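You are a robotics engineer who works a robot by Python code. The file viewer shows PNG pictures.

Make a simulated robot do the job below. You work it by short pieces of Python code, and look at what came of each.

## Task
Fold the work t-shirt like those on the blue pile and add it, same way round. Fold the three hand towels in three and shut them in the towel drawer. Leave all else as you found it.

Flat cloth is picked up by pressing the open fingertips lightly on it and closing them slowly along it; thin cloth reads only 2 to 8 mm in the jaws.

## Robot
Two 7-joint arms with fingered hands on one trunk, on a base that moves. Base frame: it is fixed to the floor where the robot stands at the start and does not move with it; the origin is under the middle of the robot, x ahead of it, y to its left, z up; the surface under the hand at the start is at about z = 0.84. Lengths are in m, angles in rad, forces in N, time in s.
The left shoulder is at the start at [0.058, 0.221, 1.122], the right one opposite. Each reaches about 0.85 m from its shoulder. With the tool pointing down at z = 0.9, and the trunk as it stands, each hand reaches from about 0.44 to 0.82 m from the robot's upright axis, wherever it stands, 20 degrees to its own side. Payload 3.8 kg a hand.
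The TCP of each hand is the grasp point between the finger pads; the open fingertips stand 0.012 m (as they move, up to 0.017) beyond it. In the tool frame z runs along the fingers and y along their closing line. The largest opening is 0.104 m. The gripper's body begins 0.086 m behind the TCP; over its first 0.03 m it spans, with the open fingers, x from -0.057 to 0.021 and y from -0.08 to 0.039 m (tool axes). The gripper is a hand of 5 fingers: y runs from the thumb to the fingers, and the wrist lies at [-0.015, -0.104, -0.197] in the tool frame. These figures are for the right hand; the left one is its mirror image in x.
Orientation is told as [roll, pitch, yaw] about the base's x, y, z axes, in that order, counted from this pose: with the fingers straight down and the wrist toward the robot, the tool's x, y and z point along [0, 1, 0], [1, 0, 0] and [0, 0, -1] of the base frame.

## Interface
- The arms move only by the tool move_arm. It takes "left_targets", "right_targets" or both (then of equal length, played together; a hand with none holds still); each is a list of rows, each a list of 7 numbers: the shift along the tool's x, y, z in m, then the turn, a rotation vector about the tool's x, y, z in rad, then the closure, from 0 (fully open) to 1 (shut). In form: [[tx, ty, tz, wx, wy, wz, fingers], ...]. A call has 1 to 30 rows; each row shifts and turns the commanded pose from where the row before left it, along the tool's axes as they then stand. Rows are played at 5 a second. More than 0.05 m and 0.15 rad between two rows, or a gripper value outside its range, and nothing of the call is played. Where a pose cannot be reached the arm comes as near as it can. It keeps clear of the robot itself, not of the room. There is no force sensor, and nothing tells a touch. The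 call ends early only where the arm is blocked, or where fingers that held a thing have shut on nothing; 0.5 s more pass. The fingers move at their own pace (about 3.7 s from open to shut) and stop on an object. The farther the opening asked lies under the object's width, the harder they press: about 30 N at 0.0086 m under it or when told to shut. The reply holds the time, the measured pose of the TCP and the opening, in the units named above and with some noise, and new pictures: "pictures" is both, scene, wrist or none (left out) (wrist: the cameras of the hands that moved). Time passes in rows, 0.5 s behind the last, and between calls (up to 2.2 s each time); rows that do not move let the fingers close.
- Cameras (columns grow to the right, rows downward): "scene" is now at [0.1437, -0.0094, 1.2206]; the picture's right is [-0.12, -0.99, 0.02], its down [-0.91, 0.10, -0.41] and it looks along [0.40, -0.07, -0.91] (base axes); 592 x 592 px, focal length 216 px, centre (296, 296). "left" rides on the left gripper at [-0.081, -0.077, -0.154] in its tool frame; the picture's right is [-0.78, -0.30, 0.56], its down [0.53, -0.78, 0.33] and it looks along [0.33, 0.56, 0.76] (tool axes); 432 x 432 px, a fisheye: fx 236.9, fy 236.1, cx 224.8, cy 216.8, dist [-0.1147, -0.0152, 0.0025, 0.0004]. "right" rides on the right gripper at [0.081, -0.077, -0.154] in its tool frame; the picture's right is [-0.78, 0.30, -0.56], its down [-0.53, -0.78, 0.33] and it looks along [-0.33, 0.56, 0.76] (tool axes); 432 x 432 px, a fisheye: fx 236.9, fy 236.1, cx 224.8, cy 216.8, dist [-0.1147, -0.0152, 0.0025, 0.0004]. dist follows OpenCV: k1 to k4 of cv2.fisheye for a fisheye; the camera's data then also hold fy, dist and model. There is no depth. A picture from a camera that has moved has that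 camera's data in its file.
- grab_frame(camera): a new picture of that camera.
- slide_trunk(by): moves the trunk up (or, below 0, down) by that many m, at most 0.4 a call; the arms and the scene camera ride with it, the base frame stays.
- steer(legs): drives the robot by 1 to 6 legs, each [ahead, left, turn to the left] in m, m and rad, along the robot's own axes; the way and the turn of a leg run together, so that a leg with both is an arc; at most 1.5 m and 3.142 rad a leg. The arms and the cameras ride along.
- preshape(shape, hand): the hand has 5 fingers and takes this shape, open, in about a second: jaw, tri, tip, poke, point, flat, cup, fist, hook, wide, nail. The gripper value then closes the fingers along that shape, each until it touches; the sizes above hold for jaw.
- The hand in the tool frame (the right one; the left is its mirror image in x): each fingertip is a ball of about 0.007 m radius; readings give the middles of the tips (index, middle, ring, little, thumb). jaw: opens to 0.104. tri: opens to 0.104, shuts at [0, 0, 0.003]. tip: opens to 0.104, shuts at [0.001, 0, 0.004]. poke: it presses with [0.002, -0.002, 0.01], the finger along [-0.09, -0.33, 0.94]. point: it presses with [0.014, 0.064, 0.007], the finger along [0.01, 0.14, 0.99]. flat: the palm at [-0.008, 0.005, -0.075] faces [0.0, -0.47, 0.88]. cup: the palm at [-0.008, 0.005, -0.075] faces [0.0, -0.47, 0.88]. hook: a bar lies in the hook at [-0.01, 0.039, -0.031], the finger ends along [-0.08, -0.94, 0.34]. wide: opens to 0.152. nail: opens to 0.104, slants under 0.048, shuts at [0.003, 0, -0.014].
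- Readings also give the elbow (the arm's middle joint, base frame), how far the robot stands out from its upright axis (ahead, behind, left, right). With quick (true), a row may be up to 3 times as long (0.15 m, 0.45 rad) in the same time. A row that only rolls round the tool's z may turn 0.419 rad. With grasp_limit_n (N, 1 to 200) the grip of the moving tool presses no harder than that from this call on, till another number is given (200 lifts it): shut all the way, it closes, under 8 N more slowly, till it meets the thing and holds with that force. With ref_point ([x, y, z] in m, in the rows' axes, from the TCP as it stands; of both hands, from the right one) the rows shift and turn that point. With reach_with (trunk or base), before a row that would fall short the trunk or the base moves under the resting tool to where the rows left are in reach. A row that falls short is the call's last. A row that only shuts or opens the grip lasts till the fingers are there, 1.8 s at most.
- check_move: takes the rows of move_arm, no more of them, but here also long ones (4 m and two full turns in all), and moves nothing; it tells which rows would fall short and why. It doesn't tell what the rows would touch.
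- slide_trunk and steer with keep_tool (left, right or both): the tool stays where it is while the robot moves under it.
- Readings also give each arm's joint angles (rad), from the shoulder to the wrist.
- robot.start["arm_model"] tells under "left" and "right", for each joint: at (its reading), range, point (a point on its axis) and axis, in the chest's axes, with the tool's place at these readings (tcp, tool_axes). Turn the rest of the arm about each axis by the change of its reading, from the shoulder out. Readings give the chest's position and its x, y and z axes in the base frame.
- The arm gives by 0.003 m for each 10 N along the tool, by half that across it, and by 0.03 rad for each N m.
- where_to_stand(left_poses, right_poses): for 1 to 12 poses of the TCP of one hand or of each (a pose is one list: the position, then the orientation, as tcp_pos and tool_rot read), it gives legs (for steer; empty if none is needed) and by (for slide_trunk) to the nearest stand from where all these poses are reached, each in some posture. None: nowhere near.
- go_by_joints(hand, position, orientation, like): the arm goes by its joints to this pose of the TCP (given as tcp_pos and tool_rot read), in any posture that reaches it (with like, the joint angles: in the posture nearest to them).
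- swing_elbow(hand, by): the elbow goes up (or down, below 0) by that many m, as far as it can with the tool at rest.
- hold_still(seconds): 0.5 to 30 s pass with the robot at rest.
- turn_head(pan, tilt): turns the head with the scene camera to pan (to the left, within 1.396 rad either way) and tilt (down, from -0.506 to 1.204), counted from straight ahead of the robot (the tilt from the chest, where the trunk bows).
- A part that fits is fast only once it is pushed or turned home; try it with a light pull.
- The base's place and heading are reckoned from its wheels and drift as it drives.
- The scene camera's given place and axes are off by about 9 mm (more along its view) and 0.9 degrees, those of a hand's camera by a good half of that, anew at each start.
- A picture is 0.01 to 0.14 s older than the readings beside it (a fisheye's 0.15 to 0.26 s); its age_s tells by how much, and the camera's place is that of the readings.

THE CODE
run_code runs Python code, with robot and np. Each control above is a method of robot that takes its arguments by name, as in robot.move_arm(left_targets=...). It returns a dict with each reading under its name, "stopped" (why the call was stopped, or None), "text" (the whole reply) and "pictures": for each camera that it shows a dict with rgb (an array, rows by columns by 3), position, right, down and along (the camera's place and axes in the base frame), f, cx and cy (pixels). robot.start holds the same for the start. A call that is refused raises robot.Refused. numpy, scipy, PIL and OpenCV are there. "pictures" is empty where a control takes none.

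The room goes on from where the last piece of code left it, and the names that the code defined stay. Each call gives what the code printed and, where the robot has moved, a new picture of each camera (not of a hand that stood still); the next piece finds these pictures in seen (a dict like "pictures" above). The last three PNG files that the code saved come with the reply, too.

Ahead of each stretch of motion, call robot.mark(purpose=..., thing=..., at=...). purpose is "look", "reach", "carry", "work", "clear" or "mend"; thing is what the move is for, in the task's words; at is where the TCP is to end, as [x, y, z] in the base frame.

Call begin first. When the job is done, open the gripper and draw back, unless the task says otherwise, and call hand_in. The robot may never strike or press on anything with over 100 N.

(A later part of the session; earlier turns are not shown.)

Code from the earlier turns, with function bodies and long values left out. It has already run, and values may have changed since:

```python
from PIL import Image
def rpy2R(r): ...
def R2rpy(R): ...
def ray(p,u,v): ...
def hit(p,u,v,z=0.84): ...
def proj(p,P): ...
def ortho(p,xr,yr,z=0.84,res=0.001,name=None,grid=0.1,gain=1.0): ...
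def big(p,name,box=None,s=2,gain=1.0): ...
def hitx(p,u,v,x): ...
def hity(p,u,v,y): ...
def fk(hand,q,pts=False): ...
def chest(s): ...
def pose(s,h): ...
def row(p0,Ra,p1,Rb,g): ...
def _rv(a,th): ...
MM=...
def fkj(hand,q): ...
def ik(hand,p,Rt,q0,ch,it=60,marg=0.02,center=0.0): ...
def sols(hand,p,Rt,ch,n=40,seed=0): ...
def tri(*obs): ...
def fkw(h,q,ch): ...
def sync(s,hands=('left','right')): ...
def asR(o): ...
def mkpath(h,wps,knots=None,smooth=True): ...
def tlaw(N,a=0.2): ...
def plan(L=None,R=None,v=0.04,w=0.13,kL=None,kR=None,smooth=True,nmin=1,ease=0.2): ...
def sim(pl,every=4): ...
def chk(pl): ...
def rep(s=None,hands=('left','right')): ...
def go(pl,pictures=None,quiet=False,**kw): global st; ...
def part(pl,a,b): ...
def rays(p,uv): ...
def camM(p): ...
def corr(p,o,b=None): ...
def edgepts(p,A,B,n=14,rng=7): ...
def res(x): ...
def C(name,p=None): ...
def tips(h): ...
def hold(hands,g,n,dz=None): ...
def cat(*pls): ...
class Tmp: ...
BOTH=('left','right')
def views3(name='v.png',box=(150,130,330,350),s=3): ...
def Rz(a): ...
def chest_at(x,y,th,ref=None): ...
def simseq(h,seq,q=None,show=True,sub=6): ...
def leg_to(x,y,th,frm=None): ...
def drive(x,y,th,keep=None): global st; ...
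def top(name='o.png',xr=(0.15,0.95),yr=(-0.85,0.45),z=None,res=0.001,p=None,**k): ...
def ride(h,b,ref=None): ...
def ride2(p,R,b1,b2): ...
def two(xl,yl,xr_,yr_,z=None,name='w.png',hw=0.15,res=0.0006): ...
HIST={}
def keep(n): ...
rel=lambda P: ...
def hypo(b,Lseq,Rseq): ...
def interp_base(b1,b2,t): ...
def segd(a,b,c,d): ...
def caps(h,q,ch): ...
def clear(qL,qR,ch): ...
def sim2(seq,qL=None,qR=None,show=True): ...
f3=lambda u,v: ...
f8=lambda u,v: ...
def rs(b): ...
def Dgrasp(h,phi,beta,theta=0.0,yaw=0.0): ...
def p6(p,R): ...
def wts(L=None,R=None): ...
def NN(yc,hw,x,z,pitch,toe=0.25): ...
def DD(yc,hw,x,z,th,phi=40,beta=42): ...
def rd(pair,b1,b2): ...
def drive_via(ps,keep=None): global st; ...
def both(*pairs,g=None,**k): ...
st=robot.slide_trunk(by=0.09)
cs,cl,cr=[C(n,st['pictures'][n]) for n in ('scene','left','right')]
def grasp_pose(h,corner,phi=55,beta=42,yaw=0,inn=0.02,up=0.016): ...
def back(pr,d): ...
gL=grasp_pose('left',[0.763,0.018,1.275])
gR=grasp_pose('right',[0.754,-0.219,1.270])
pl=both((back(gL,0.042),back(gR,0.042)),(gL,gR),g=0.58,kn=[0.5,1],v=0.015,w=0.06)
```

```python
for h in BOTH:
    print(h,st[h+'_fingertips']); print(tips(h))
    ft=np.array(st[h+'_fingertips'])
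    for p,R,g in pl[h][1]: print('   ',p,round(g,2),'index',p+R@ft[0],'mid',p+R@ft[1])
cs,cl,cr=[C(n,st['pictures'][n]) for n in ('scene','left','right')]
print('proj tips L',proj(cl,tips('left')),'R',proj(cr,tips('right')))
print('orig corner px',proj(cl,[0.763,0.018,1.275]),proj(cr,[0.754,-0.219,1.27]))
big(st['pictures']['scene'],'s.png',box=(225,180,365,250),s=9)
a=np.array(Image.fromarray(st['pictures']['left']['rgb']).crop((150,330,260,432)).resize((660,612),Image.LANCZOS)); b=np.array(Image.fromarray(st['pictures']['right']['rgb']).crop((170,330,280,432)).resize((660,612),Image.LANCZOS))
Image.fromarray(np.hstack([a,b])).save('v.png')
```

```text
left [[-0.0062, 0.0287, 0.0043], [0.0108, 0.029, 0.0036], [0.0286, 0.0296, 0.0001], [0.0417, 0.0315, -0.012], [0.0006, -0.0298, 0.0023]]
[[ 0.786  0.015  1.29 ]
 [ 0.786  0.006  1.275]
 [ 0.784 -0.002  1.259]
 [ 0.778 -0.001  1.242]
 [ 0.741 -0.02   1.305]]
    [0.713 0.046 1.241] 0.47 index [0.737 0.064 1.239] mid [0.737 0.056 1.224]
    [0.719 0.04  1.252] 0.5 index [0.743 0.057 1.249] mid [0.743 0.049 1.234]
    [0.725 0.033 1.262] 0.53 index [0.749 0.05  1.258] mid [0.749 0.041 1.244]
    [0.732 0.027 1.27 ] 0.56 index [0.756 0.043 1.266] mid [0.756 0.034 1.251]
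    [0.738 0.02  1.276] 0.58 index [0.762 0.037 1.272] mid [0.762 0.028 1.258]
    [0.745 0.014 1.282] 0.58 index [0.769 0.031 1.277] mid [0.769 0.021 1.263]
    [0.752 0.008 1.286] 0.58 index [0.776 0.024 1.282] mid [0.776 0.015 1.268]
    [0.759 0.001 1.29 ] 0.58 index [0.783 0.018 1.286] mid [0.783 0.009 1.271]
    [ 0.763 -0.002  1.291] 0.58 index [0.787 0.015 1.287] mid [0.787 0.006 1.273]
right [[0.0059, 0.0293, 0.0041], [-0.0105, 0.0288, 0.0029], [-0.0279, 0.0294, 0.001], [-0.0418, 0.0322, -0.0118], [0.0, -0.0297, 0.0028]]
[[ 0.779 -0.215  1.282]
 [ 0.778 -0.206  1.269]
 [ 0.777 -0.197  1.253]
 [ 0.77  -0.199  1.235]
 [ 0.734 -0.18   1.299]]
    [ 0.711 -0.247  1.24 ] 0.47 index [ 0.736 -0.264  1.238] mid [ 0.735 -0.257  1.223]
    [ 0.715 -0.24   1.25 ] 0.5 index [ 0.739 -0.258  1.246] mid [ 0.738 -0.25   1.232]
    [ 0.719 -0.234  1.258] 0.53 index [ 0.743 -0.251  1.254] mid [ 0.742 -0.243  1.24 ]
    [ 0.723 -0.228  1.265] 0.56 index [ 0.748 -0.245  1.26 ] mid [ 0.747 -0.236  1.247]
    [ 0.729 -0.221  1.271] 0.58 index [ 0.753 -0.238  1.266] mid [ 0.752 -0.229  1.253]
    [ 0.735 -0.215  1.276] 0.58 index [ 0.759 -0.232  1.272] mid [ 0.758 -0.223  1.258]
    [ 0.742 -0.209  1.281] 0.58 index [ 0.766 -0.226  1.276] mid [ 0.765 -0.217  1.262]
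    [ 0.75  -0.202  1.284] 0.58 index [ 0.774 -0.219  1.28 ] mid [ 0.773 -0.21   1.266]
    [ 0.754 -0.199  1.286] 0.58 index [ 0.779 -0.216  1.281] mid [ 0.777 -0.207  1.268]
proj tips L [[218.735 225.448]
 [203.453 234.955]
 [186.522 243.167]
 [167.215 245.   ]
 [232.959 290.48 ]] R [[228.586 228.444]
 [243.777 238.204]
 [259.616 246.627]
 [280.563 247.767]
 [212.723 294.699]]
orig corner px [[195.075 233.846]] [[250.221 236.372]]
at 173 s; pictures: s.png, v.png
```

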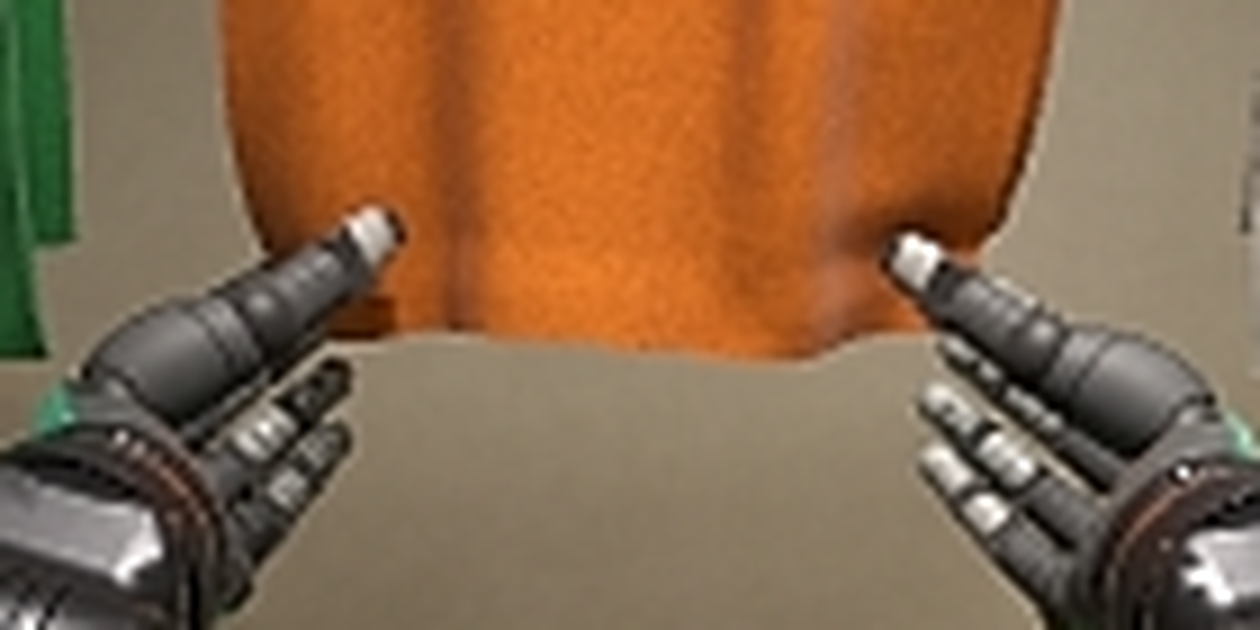

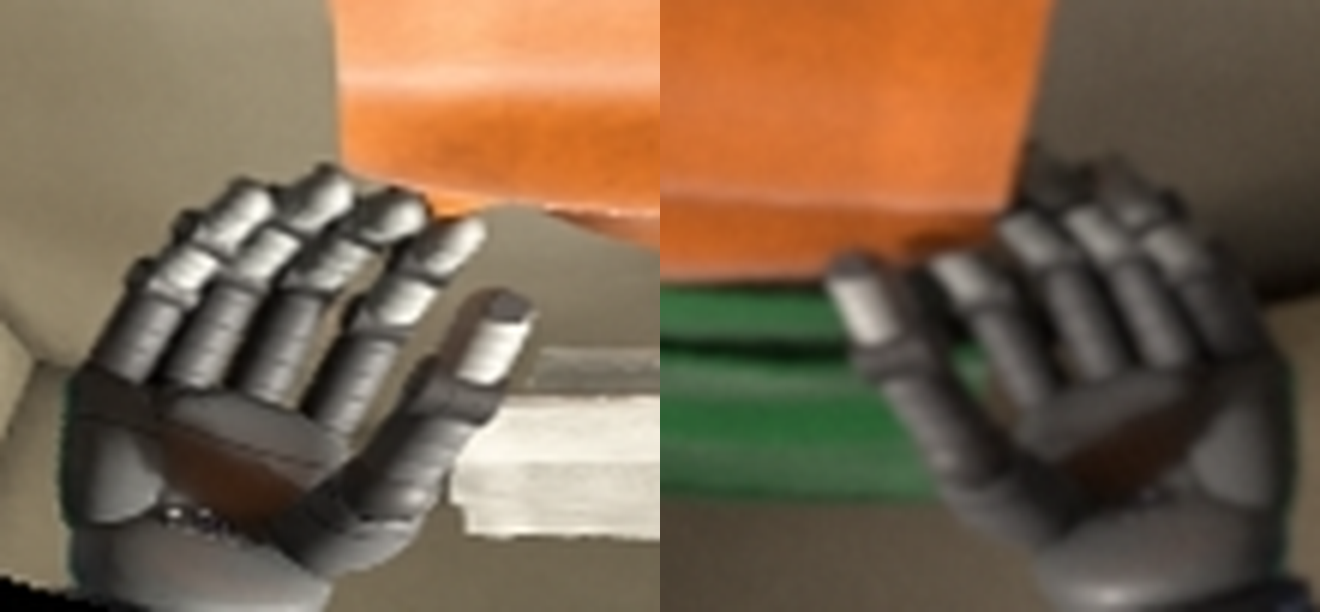

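```python
import inspect
rep()
pp={}
for c in ('scene','left','right'):
    r=robot.grab_frame(camera=c); pp[c]=r['pictures'][c]
big(pp['scene'],'s.png',s=1.8)
big(pp['left'],'l.png',s=2.2); big(pp['right'],'r.png',s=2.2)
print(tips('left').round(3)); print(tips('right').round(3)); print(gL,gR)
print(list(HIST))
```

```text
t 173.1 stopped None base [-0.0048, -0.0586, -0.054] chest [-0.0136, -0.0592, 1.2192] out [0.8, 0.35, 0.36, 0.34]
  left [0.7621, -0.0015, 1.2936] [-2.049, 0.391, 0.636] w 0.043 elb [0.2871, 0.141, 1.062] q [0.993, 0.009, -0.239, 1.328, -0.108, -0.562, 2.45] dev [-0.001  0.001  0.003]
  right [0.7542, -0.1979, 1.2868] [2.051, 0.389, -0.633] w 0.0439 elb [0.265, -0.3198, 1.07] q [1.025, 0.113, -0.325, 1.286, 0.15, -0.49, 2.375] dev [0.    0.001 0.001]
[[ 0.786  0.015  1.29 ]
 [ 0.786  0.006  1.275]
 [ 0.784 -0.002  1.259]
 [ 0.778 -0.001  1.242]
 [ 0.741 -0.02   1.305]]
[[ 0.779 -0.215  1.282]
 [ 0.778 -0.206  1.269]
 [ 0.777 -0.197  1.253]
 [ 0.77  -0.199  1.235]
 [ 0.734 -0.18   1.299]]
(array([ 0.763, -0.002,  1.291]), array([[ 0.   ,  0.743,  0.669],
       [-0.574,  0.548, -0.609],
       [-0.819, -0.384,  0.426]])) (array([ 0.754, -0.199,  1.286]), array([[-0.   ,  0.743,  0.669],
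       [-0.574, -0.548,  0.609],
       [ 0.819, -0.384,  0.426]]))
['strip', 'hem', 'hemdown', 'Q', 'shirt', 'shirt2', 'A1', 'pre_o']
at 174 s; pictures: s.png, l.png, r.png
```

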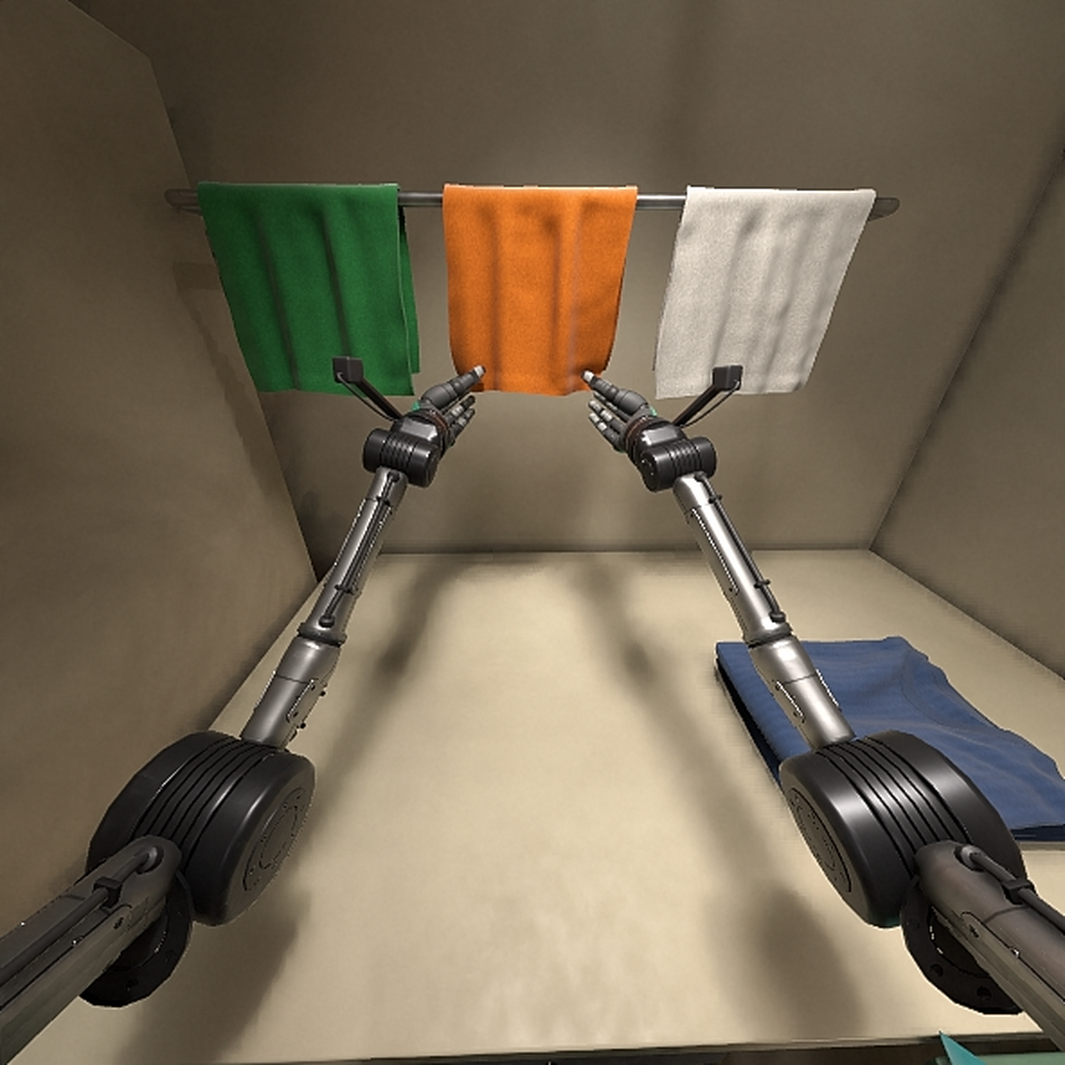

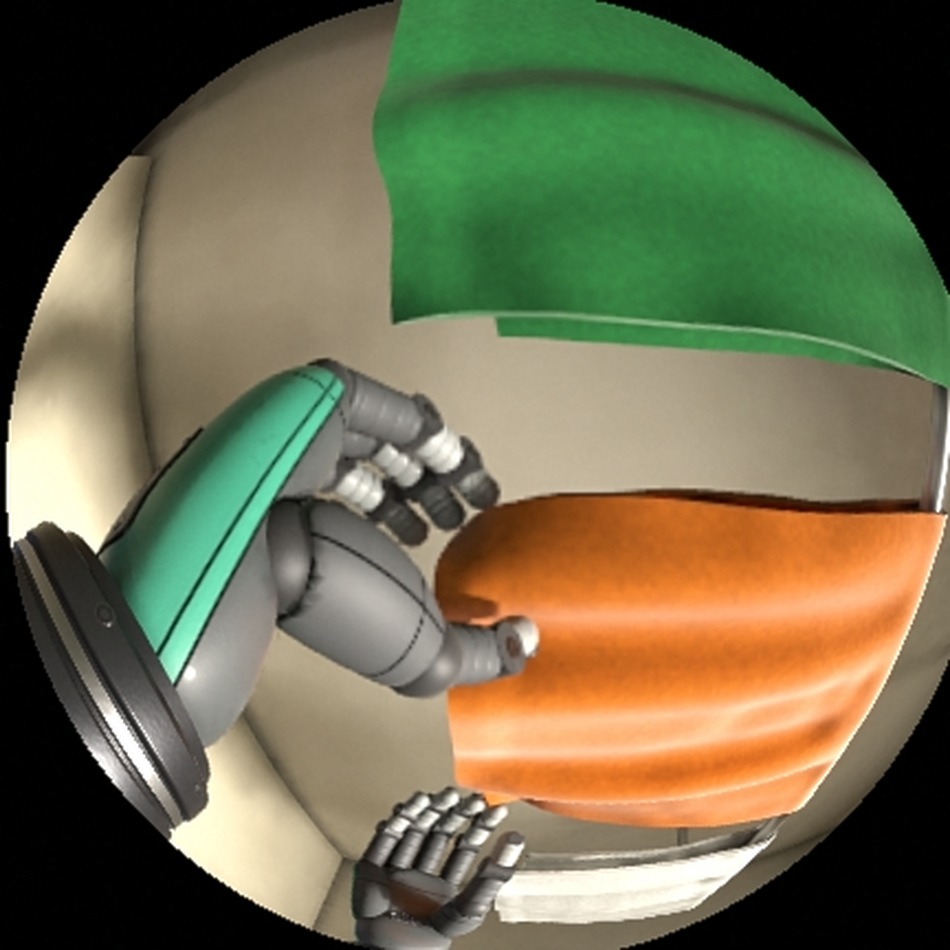

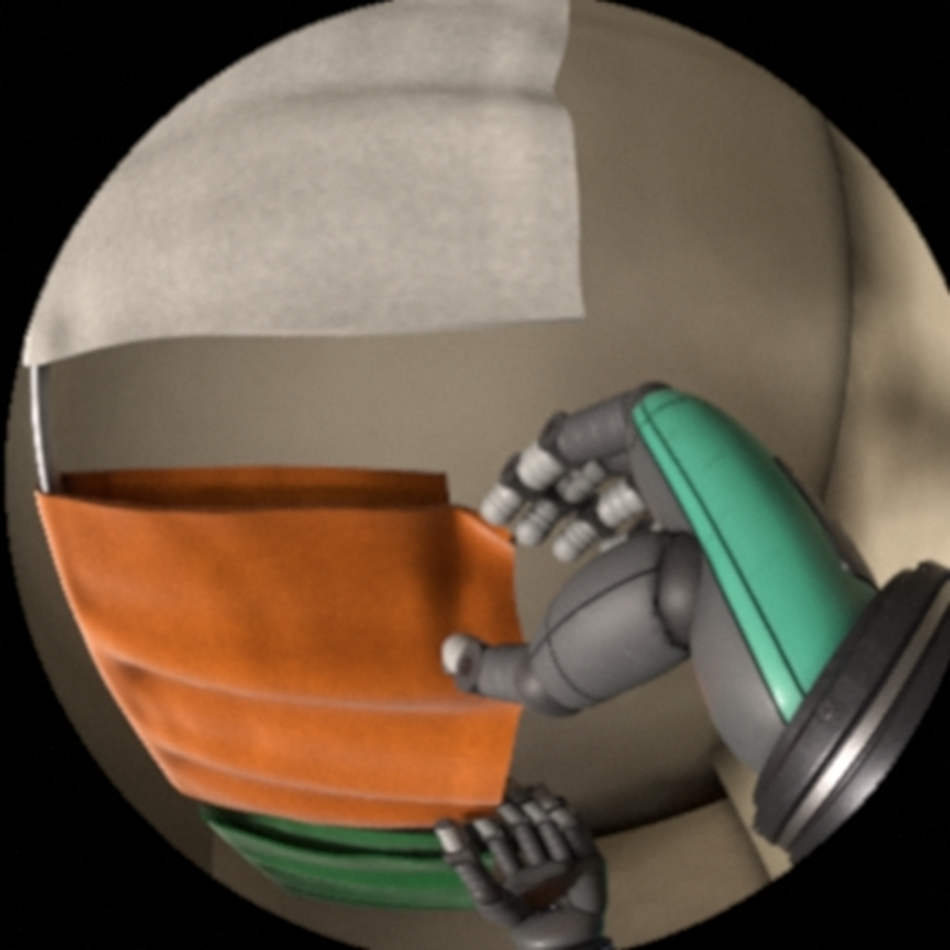

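```python
robot.mark(purpose='mend',thing='orange hand towel',at=[0.765,0.01,1.25])
aL=(gL[0]+[0.004,0.012,-0.042],gL[1]); aR=(gR[0]+[0.004,-0.012,-0.042],gR[1])
pl=both((aL,aR),g=0.5,v=0.015)
go(pl,pictures='both')
keep('o2')
big(st['pictures']['left'],'l.png',s=2.2); big(st['pictures']['right'],'r.png',s=2.2); big(st['pictures']['scene'],'s.png',box=(180,80,420,300),s=4)
print(tips('left').round(3)); print(tips('right').round(3))
```

```text
t 175.1 stopped None base [-0.0048, -0.0586, -0.054] chest [-0.0136, -0.0593, 1.2192] out [0.81, 0.35, 0.36, 0.34]
  left [0.7661, 0.0107, 1.251] [-2.049, 0.391, 0.636] w 0.0506 elb [0.275, 0.1471, 1.044] q [0.916, 0.024, -0.22, 1.318, -0.103, -0.473, 2.438] dev [-0.001  0.001  0.002]
  right [0.7579, -0.2106, 1.2448] [2.051, 0.389, -0.633] w 0.0517 elb [0.2539, -0.3259, 1.0539] q [0.958, 0.134, -0.319, 1.262, 0.175, -0.398, 2.349] dev [-0.     0.     0.001]
[[ 0.794  0.03   1.245]
 [ 0.794  0.021  1.231]
 [ 0.791  0.014  1.215]
 [ 0.784  0.013  1.198]
 [ 0.744 -0.01   1.265]]
[[ 0.785 -0.229  1.24 ]
 [ 0.785 -0.219  1.225]
 [ 0.783 -0.213  1.209]
 [ 0.776 -0.212  1.191]
 [ 0.735 -0.19   1.259]]
at 175 s; pictures: scene, right, left, l.png, r.png, s.png
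```

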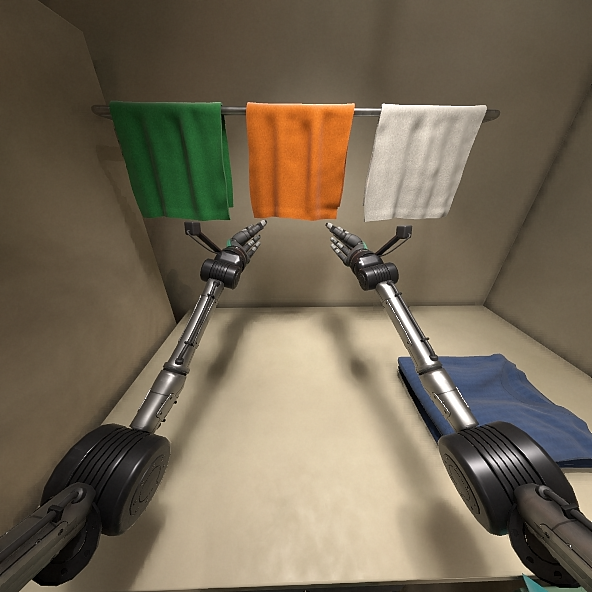

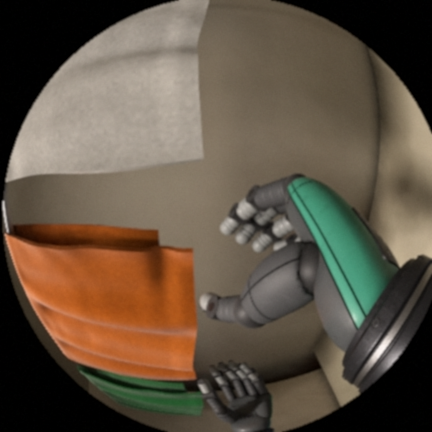

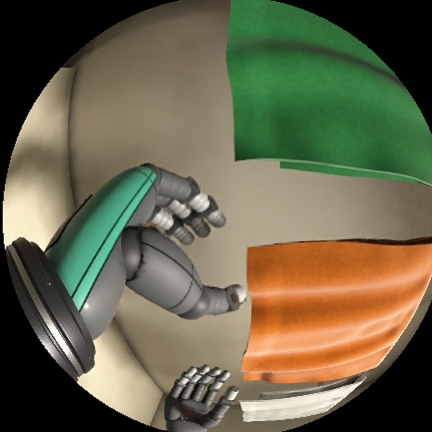

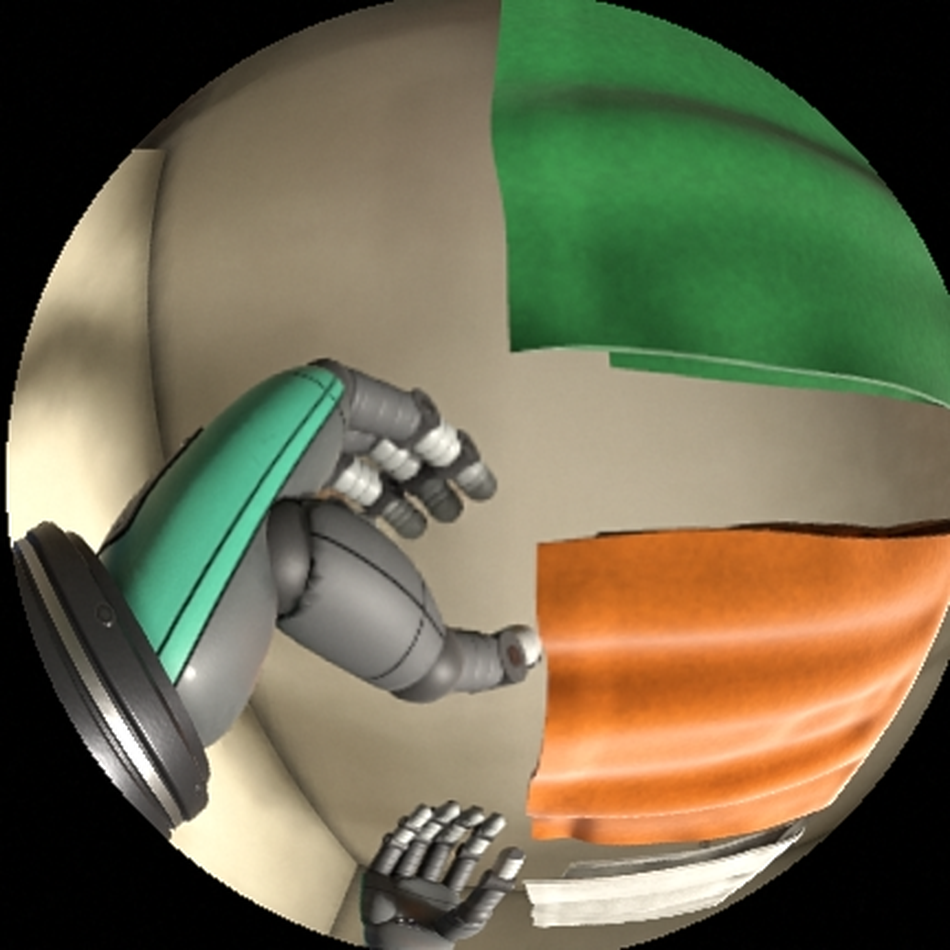

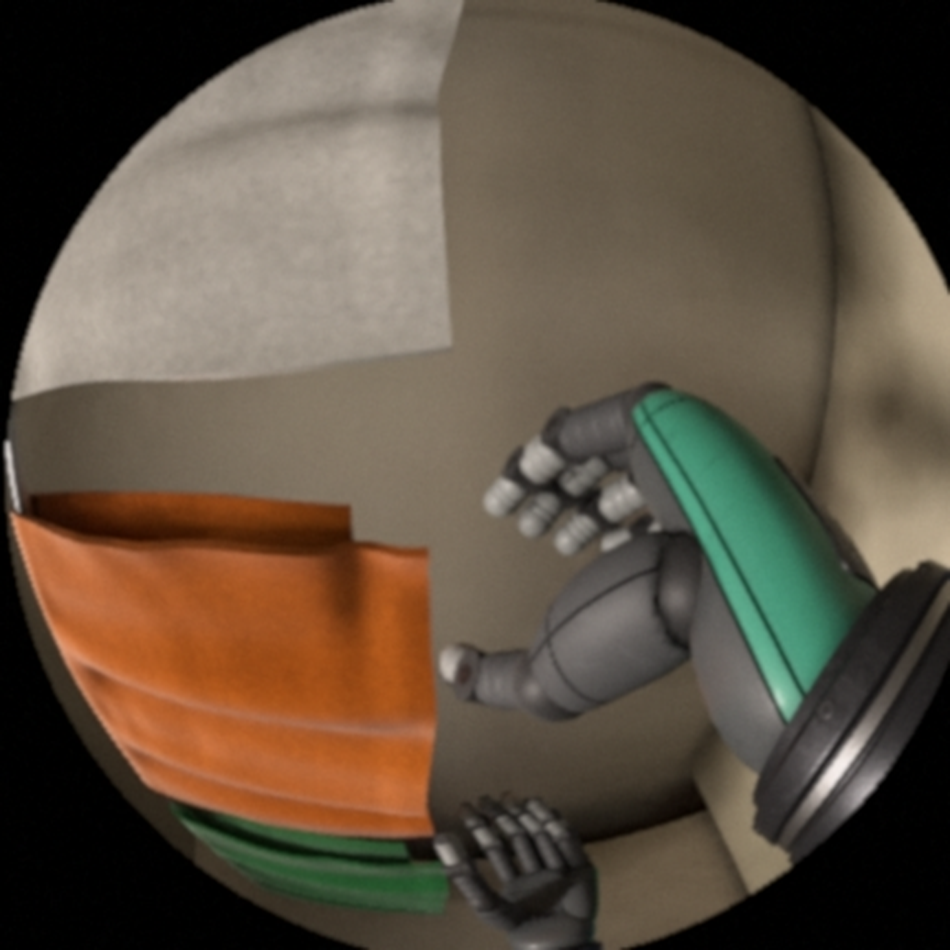

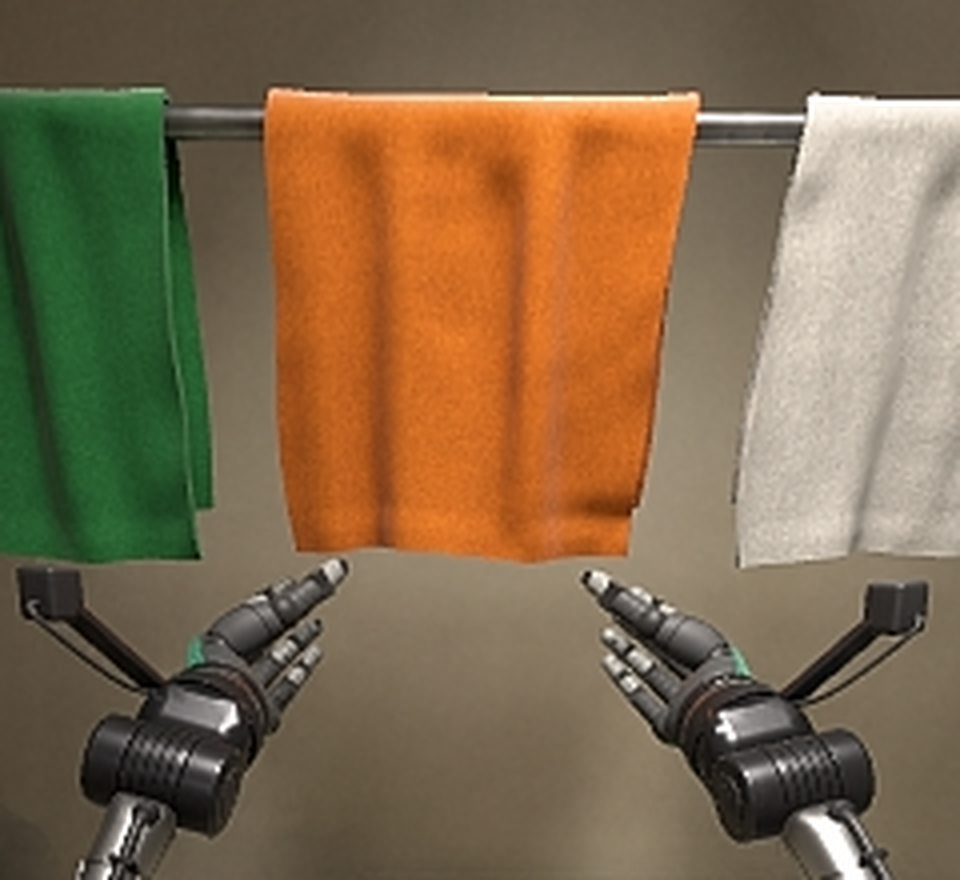

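```python
P=st['pictures']; cl,cr,cs=C('left',P['left']),C('right',P['right']),C('scene',P['scene'])
def u2(u,v,s=2.2): return (u+0.5)/s-0.5,(v+0.5)/s-0.5
def us(u,v): return (u+0.5)/4-0.5+180,(v+0.5)/4-0.5+80
print('L corner',tri((cl,*u2(538,544)),(cr,*u2(438,836)),(cs,*us(297,551))), tri((cl,*u2(538,544)),(cr,*u2(438,836))), tri((cl,*u2(538,544)),(cs,*us(297,551))))
print('R corner',tri((cr,*u2(428,549)),(cl,*u2(533,838)),(cs,*us(628,555))), tri((cr,*u2(428,549)),(cl,*u2(533,838))), tri((cr,*u2(428,549)),(cs,*us(628,555))))
print('R back',tri((cr,*u2(350,506)),(cs,*us(640,507))))
print('green br',tri((cl,*u2(511,351)),(cr,*u2(447,910)),(cs,*us(201,560))))
print('white bl',tri((cr,*u2(452,346)),(cl,*u2(533,926)),(cs,*us(739,568))))
# check calibration on own fingertips
for h,c,o in (('left',cl,cr),('right',cr,cl)):
    print(h,'own',(proj(c,tips(h))*2.2).round(0).tolist(),'other',(proj(o,tips(h))*2.2).round(0).tolist(),'scene',((proj(cs,tips(h))-[180,80])*4).round(0).tolist())
```

```text
L corner (array([0.767, 0.017, 1.272]), np.float64(0.0026)) (array([0.767, 0.02 , 1.271]), np.float64(0.0003)) (array([0.773, 0.016, 1.271]), np.float64(0.0011))
R corner (array([ 0.766, -0.216,  1.269]), np.float64(0.0021)) (array([ 0.766, -0.217,  1.268]), np.float64(0.0015)) (array([ 0.768, -0.216,  1.27 ]), np.float64(0.0001))
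R back (array([ 0.785, -0.225,  1.3  ]), np.float64(0.0001))
green br (array([0.715, 0.082, 1.273]), np.float64(0.0128))
white bl (array([ 0.699, -0.286,  1.272]), np.float64(0.0124))
left own [[477.0, 486.0], [445.0, 508.0], [408.0, 525.0], [365.0, 534.0], [517.0, 647.0]] other [[470.0, 813.0], [489.0, 807.0], [513.0, 804.0], [539.0, 807.0], [450.0, 844.0]] scene [[283.0, 584.0], [298.0, 603.0], [308.0, 626.0], [311.0, 651.0], [330.0, 568.0]]
right own [[504.0, 496.0], [537.0, 518.0], [576.0, 533.0], [622.0, 540.0], [465.0, 660.0]] other [[498.0, 823.0], [477.0, 815.0], [453.0, 812.0], [425.0, 814.0], [513.0, 856.0]] scene [[636.0, 592.0], [620.0, 612.0], [611.0, 635.0], [610.0, 662.0], [597.0, 579.0]]
at 175 s; pictures: none, as the robot has not moved
```

```python
gL=(np.array([0.767,-0.004,1.288]),gL[1]); gR=(np.array([0.766,-0.194,1.285]),gR[1])
robot.mark(purpose='reach',thing='orange hand towel',at=[float(v) for v in gL[0]])
m=((np.array([0.768,0.010,1.254]),gL[1]),(np.array([0.768,-0.210,1.25]),gR[1]))
pl=both(m,(gL,gR),g=0.5,v=0.011,kn=[0,0.3,1])
print([p[0].round(3).tolist() for p in pl['right'][1]])
go(pl,pictures='both')
big(st['pictures']['left'],'l.png',box=(140,150,340,350),s=4); big(st['pictures']['right'],'r.png',box=(110,150,310,350),s=4)
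print(tips('left').round(3)); print(tips('right').round(3))
```

```text
Traceback (most recent call last):
  File "code81", line 5, in <module>
    pl=both(m,(gL,gR),g=0.5,v=0.011,kn=[0,0.3,1])
  File "code71", line 9, in both
    return plan(L=L,R=R,**k)
  File "code12", line 29, in plan
    if L: F['left']=mkpath('left',L,kL,smooth)
                    ~~~~~~^^^^^^^^^^^^^^^^^^^^
  File "code12", line 20, in mkpath
    if smooth and len(P)>2: fp=PchipInterpolator(k,P); fv=PchipInterpolator(k,V)
                               ~~~~~~~~~~~~~~~~~^^^^^
ValueError: The length of `y` along `axis`=0 doesn't match the length of `x`
at 175 s; pictures: none, as the robot has not moved
```

```python
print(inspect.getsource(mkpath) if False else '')
pl=both(m,(gL,gR),g=0.5,v=0.011,kn=[0.3,1])
print([p[0].round(3).tolist() for p in pl['right'][1]])
```

```text
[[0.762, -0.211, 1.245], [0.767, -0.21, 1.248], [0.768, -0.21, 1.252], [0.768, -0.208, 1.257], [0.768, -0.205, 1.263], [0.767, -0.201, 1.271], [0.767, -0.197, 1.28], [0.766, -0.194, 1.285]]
at 175 s; pictures: none, as the robot has not moved
```

```python
go(pl,pictures='both')
big(st['pictures']['left'],'l.png',box=(140,150,340,350),s=4); big(st['pictures']['right'],'r.png',box=(110,150,310,350),s=4)
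print(tips('left').round(3)); print(tips('right').round(3))
```

```text
t 179.0 stopped None base [-0.0048, -0.0586, -0.054] chest [-0.0139, -0.0593, 1.2201] out [0.82, 0.35, 0.36, 0.34]
  left [0.7667, -0.0037, 1.2896] [-2.047, 0.391, 0.636] w 0.0507 elb [0.288, 0.139, 1.0651] q [0.998, 0.002, -0.237, 1.299, -0.119, -0.541, 2.454] dev [-0.     0.     0.002]
  right [0.7656, -0.1931, 1.2854] [2.051, 0.389, -0.633] w 0.0519 elb [0.27, -0.3109, 1.078] q [1.054, 0.079, -0.309, 1.208, 0.15, -0.456, 2.344] dev [-0.     0.001  0.   ]
[[ 0.795  0.016  1.284]
 [ 0.794  0.006  1.27 ]
 [ 0.792 -0.     1.254]
 [ 0.785 -0.002  1.236]
 [ 0.745 -0.024  1.303]]
[[ 0.792 -0.212  1.28 ]
 [ 0.793 -0.202  1.266]
 [ 0.79  -0.196  1.25 ]
 [ 0.784 -0.195  1.231]
 [ 0.742 -0.172  1.299]]
at 179 s; pictures: scene, right, left, l.png, r.png
```

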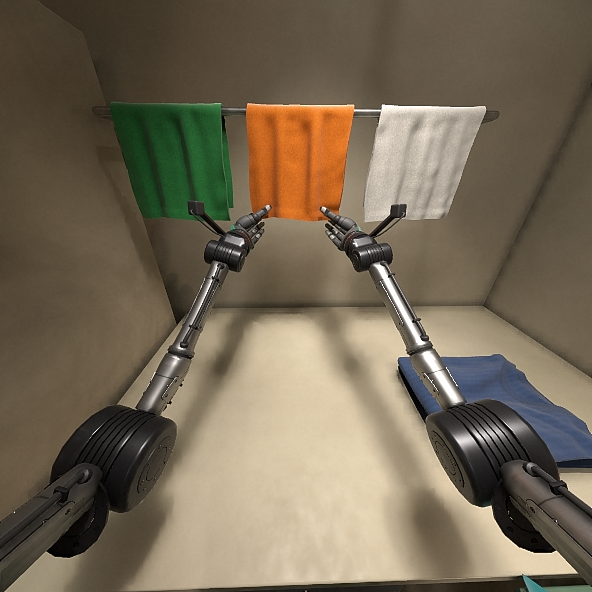

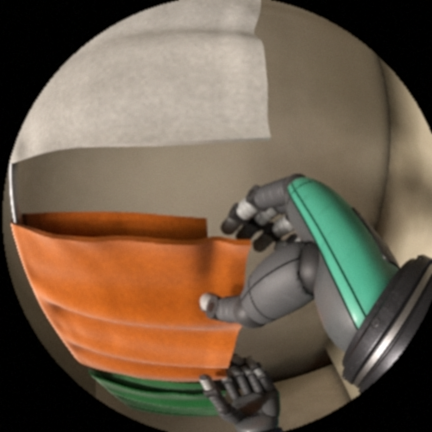

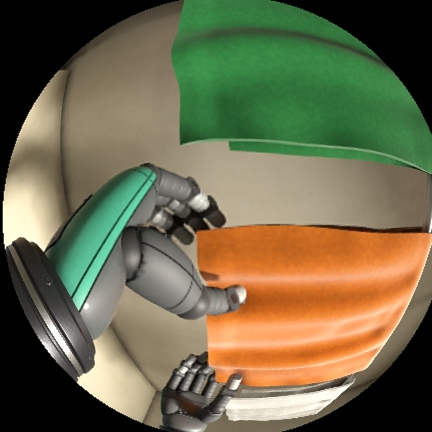

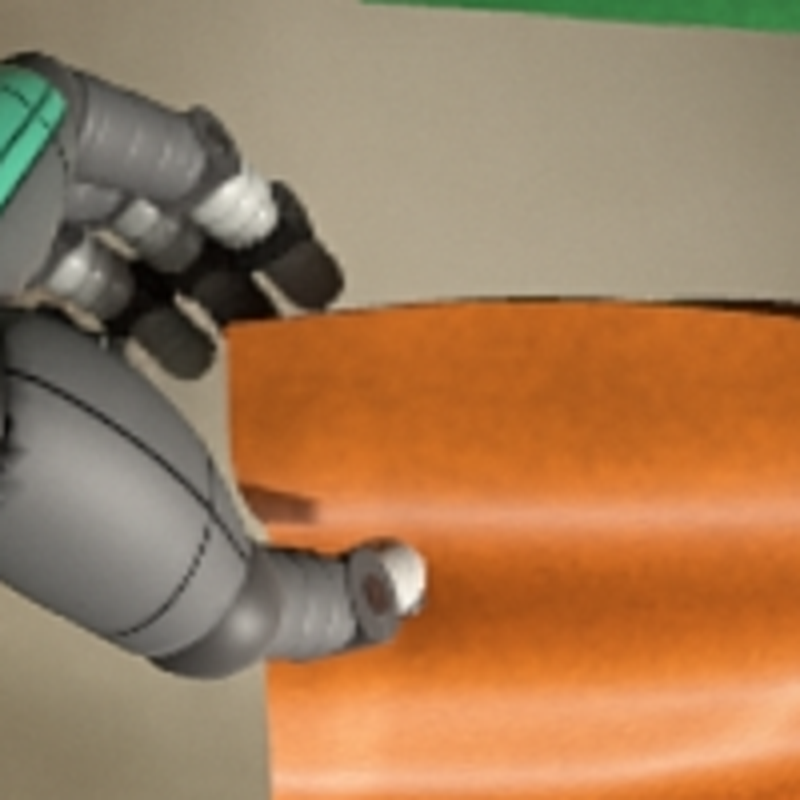

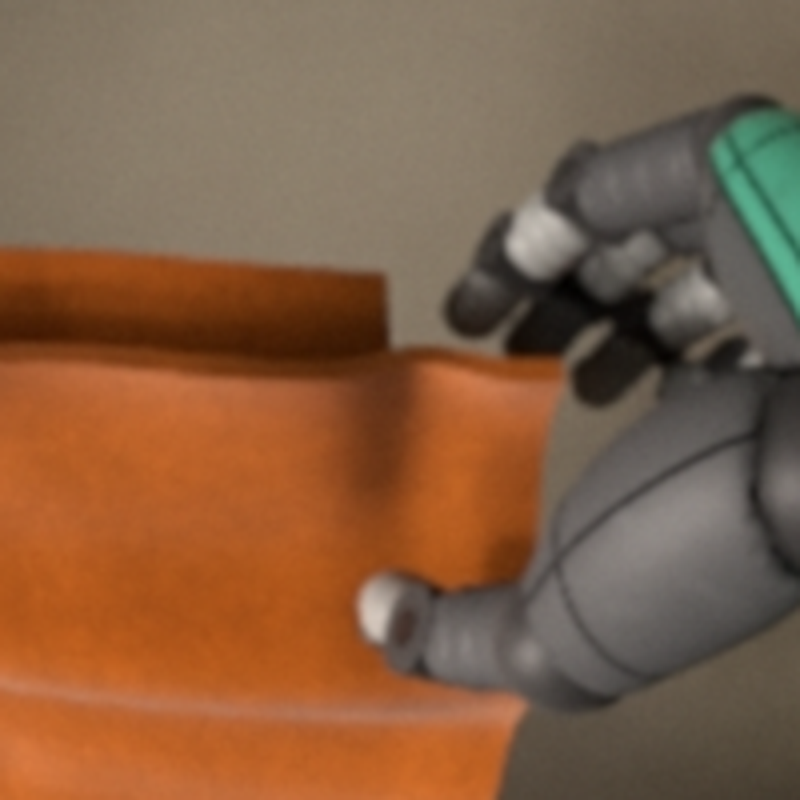

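```python
go(hold(BOTH,1.0,2),pictures='both')
big(st['pictures']['left'],'l.png',box=(140,150,340,350),s=4); big(st['pictures']['right'],'r.png',box=(110,150,310,350),s=4)
print(st['text'])
```

```text
t 182.1 stopped None base [-0.0048, -0.0586, -0.054] chest [-0.0139, -0.0593, 1.2201] out [0.8, 0.35, 0.36, 0.34]
  left [0.7661, -0.0038, 1.2901] [-2.049, 0.391, 0.635] w 0.0031 elb [0.288, 0.139, 1.0651] q [0.998, 0.002, -0.237, 1.302, -0.117, -0.545, 2.454] dev [-0.001  0.     0.002]
  right [0.7656, -0.1933, 1.2853] [2.051, 0.389, -0.633] w 0.0 elb [0.27, -0.3109, 1.078] q [1.054, 0.079, -0.309, 1.208, 0.15, -0.454, 2.344] dev [-0.     0.001  0.   ]
time: 182.1
left_tcp_pos: [0.7661, -0.0038, 1.2901]
left_tool_rot: [-2.049, 0.391, 0.635]
left_grip_width: 0.0031
left_shape: jaw
left_fingertips: [[-0.0059, 0.0101, 0.0035], [0.0114, 0.0074, 0.0026], [0.0281, 0.0029, 0.0005], [0.0422, 0.0049, -0.0128], [0.0014, 0.0009, -0.0018]]
left_joint angles: [0.998, 0.002, -0.237, 1.302, -0.117, -0.545, 2.454]
left_elbow: [0.288, 0.139, 1.0651]
right_tcp_pos: [0.7656, -0.1933, 1.2853]
right_tool_rot: [2.051, 0.389, -0.633]
right_grip_width: 0.0
right_shape: jaw
right_fingertips: [[0.0071, 0.0036, 0.005], [-0.0107, 0.003, 0.0021], [-0.0269, -0.0002, 0.0003], [-0.0425, 0.0022, -0.0118], [-0.0011, -0.0055, 0.0041]]
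right_joint angles: [1.054, 0.079, -0.309, 1.208, 0.15, -0.454, 2.344]
right_elbow: [0.27, -0.3109, 1.078]
left joints allow a turn about the tool's z of: [0.524, -1.92]
right joints allow a turn about the tool's z of: [1.571, -1.222]
trunk travel left (down, up): [-0.291, 0.165]
robot x, y, heading: [-0.0048, -0.0586, -0.054]
stands out: [0.8, 0.35, 0.36, 0.34]
chest position: [-0.0139, -0.0593, 1.2201]
chest axes: [[0.9957, -0.0564, -0.0732], [0.0566, 0.9984, 0.0], [0.0731, -0.0041, 0.9973]]
head pan, tilt: [-0.002, 0.422]
at 182 s; pictures: scene, right, left, l.png, r.png
```

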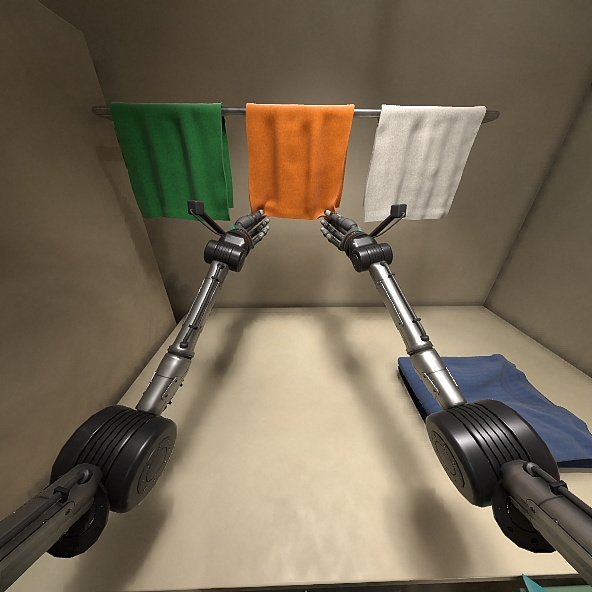

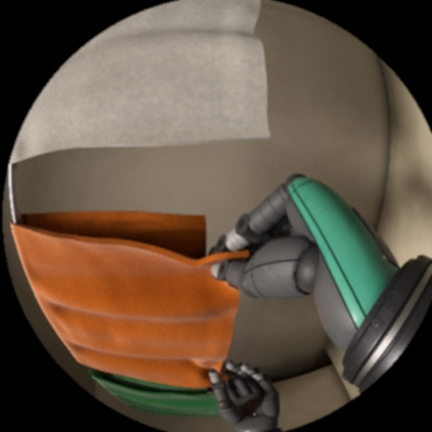

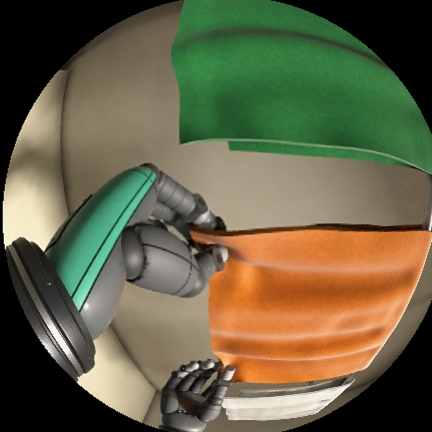

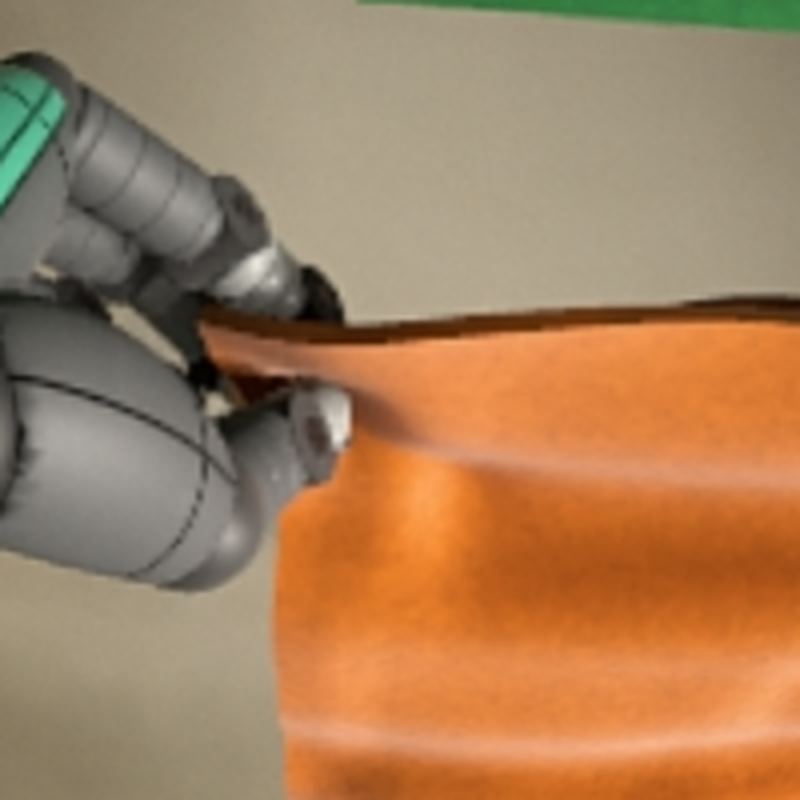

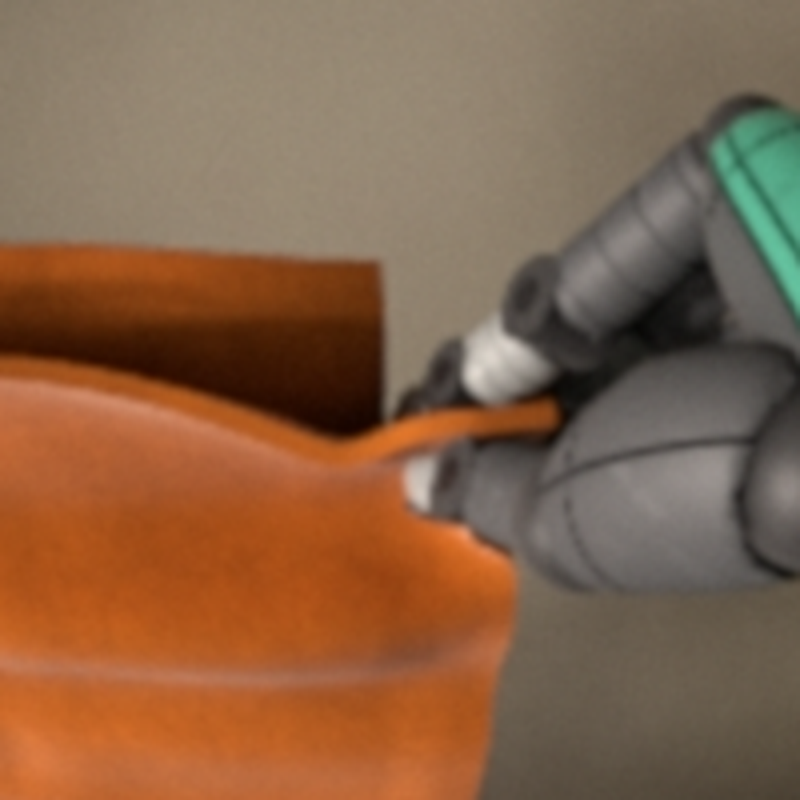

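```python
b0=tuple(st['robot x, y, heading']); W=(-0.18,-0.16,0.0)
print({h:MM[h]['rg'] for h in BOTH})
p2=DD(-0.085,0.095,0.60,1.41,5,55,42)
seq=[(b0,gL,gR),(b0,*p2),(W,*rd(p2,b0,W)),(W,*DD(-0.13,0.095,0.27,1.38,-5,55,42)),(W,*DD(-0.13,0.095,0.27,1.31,-5,55,42)),(W,*DD(-0.13,0.095,0.42,1.17,20,55,42)),(W,*DD(-0.13,0.095,0.57,1.02,45,55,42)),(W,*DD(-0.13,0.095,0.48,0.96,62,55,42)),(W,*DD(-0.13,0.095,0.42,0.89,70,55,42))]
q=sim2(seq)
```

```text
{'left': array([[-1.152,  2.967],
       [-0.401,  2.566],
       [-2.566,  2.566],
       [ 0.035,  2.513],
       [-2.862,  2.862],
       [-2.007,  2.007],
       [-3.002,  3.002]]), 'right': array([[-1.152,  2.967],
       [-0.401,  2.566],
       [-2.566,  2.566],
       [ 0.035,  2.513],
       [-2.862,  2.862],
       [-2.007,  2.007],
       [-3.002,  3.002]])}
  l [ 0.767 -0.004  1.288] q [ 1.   -0.   -0.23  1.29 -0.12 -0.54  2.46] elb [0.288 0.138 1.064] 
  r [ 0.766 -0.194  1.285] q [ 1.05  0.08 -0.31  1.21  0.15 -0.46  2.35] elb [ 0.27  -0.31   1.078] 
    clear (np.float64(0.129), 'hand', 'hand')
  l [0.6  0.01 1.41] q [ 1.01  0.02 -0.23  1.97 -0.03 -1.3   2.39] elb [0.29  0.145 1.068] 
  r [ 0.6  -0.18  1.41] q [ 1.05  0.1  -0.27  1.91  0.14 -1.23  2.42] elb [ 0.268 -0.319  1.077] 
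    clear (np.float64(0.129), 'hand', 'hand')
  l [ 0.42  -0.059  1.41 ] q [ 1.01  0.02 -0.23  1.97 -0.03 -1.3   2.39] elb [0.104 0.059 1.068] 
  r [ 0.43  -0.249  1.41 ] q [ 1.05  0.1  -0.27  1.91  0.14 -1.23  2.42] elb [ 0.107 -0.406  1.077] 
    clear (np.float64(0.129), 'hand', 'hand')
  l [ 0.27  -0.035  1.38 ] q [ 0.69  0.18 -0.21  2.49  0.04 -1.3   2.43] elb [0.042 0.106 0.999] ERR 0.020
  r [ 0.27  -0.225  1.38 ] q [ 0.73  0.13 -0.46  2.49 -0.2  -1.36  2.55] elb [ 0.05  -0.409  1.004] 
    clear (np.float64(0.127), 'hand', 'hand')
  l [ 0.27  -0.035  1.31 ] q [ 0.53  0.67 -0.39  2.49 -0.14 -1.01  2.98] elb [-0.02   0.232  1.018] ERR 0.035
  r [ 0.27  -0.225  1.31 ] q [ 0.68  0.5  -0.66  2.49 -0.34 -1.22  2.98] elb [ 0.02  -0.508  1.014] ERR 0.015
    clear (np.float64(0.117), 'hand', 'hand')
  l [ 0.42  -0.035  1.17 ] q [ 0.63  0.63 -0.5   2.12  0.16 -1.06  2.9 ] elb [0.002 0.22  1.023] 
  r [ 0.42  -0.225  1.17 ] q [ 0.71  0.46 -0.64  2.07  0.01 -1.15  2.94] elb [ 0.029 -0.498  1.016] 
    clear (np.float64(0.129), 'hand', 'hand')
  l [ 0.57  -0.035  1.02 ] q [ 0.97  0.36 -0.66  1.24  0.49 -0.97  2.62] elb [0.085 0.144 1.061] 
  r [ 0.57  -0.225  1.02 ] q [ 1.    0.22 -0.69  1.18  0.37 -0.99  2.71] elb [ 0.095 -0.428  1.063] 
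    clear (np.float64(0.129), 'hand', 'hand')
  l [ 0.48  -0.035  0.96 ] q [ 0.83  0.46 -0.65  1.51  0.61 -1.29  2.71] elb [0.053 0.174 1.037] 
  r [ 0.48  -0.225  0.96 ] q [ 0.85  0.31 -0.69  1.46  0.49 -1.33  2.77] elb [ 0.066 -0.453  1.032] 
    clear (np.float64(0.129), 'hand', 'hand')
  l [ 0.42  -0.035  0.89 ] q [ 0.67  0.52 -0.66  1.62  0.63 -1.33  2.77] elb [0.018 0.189 1.014] 
  r [ 0.42  -0.225  0.89 ] q [ 0.7   0.36 -0.71  1.57  0.51 -1.38  2.83] elb [ 0.033 -0.467  1.004] 
    clear (np.float64(0.129), 'hand', 'hand')
at 182 s; pictures: none, as the robot has not moved
```

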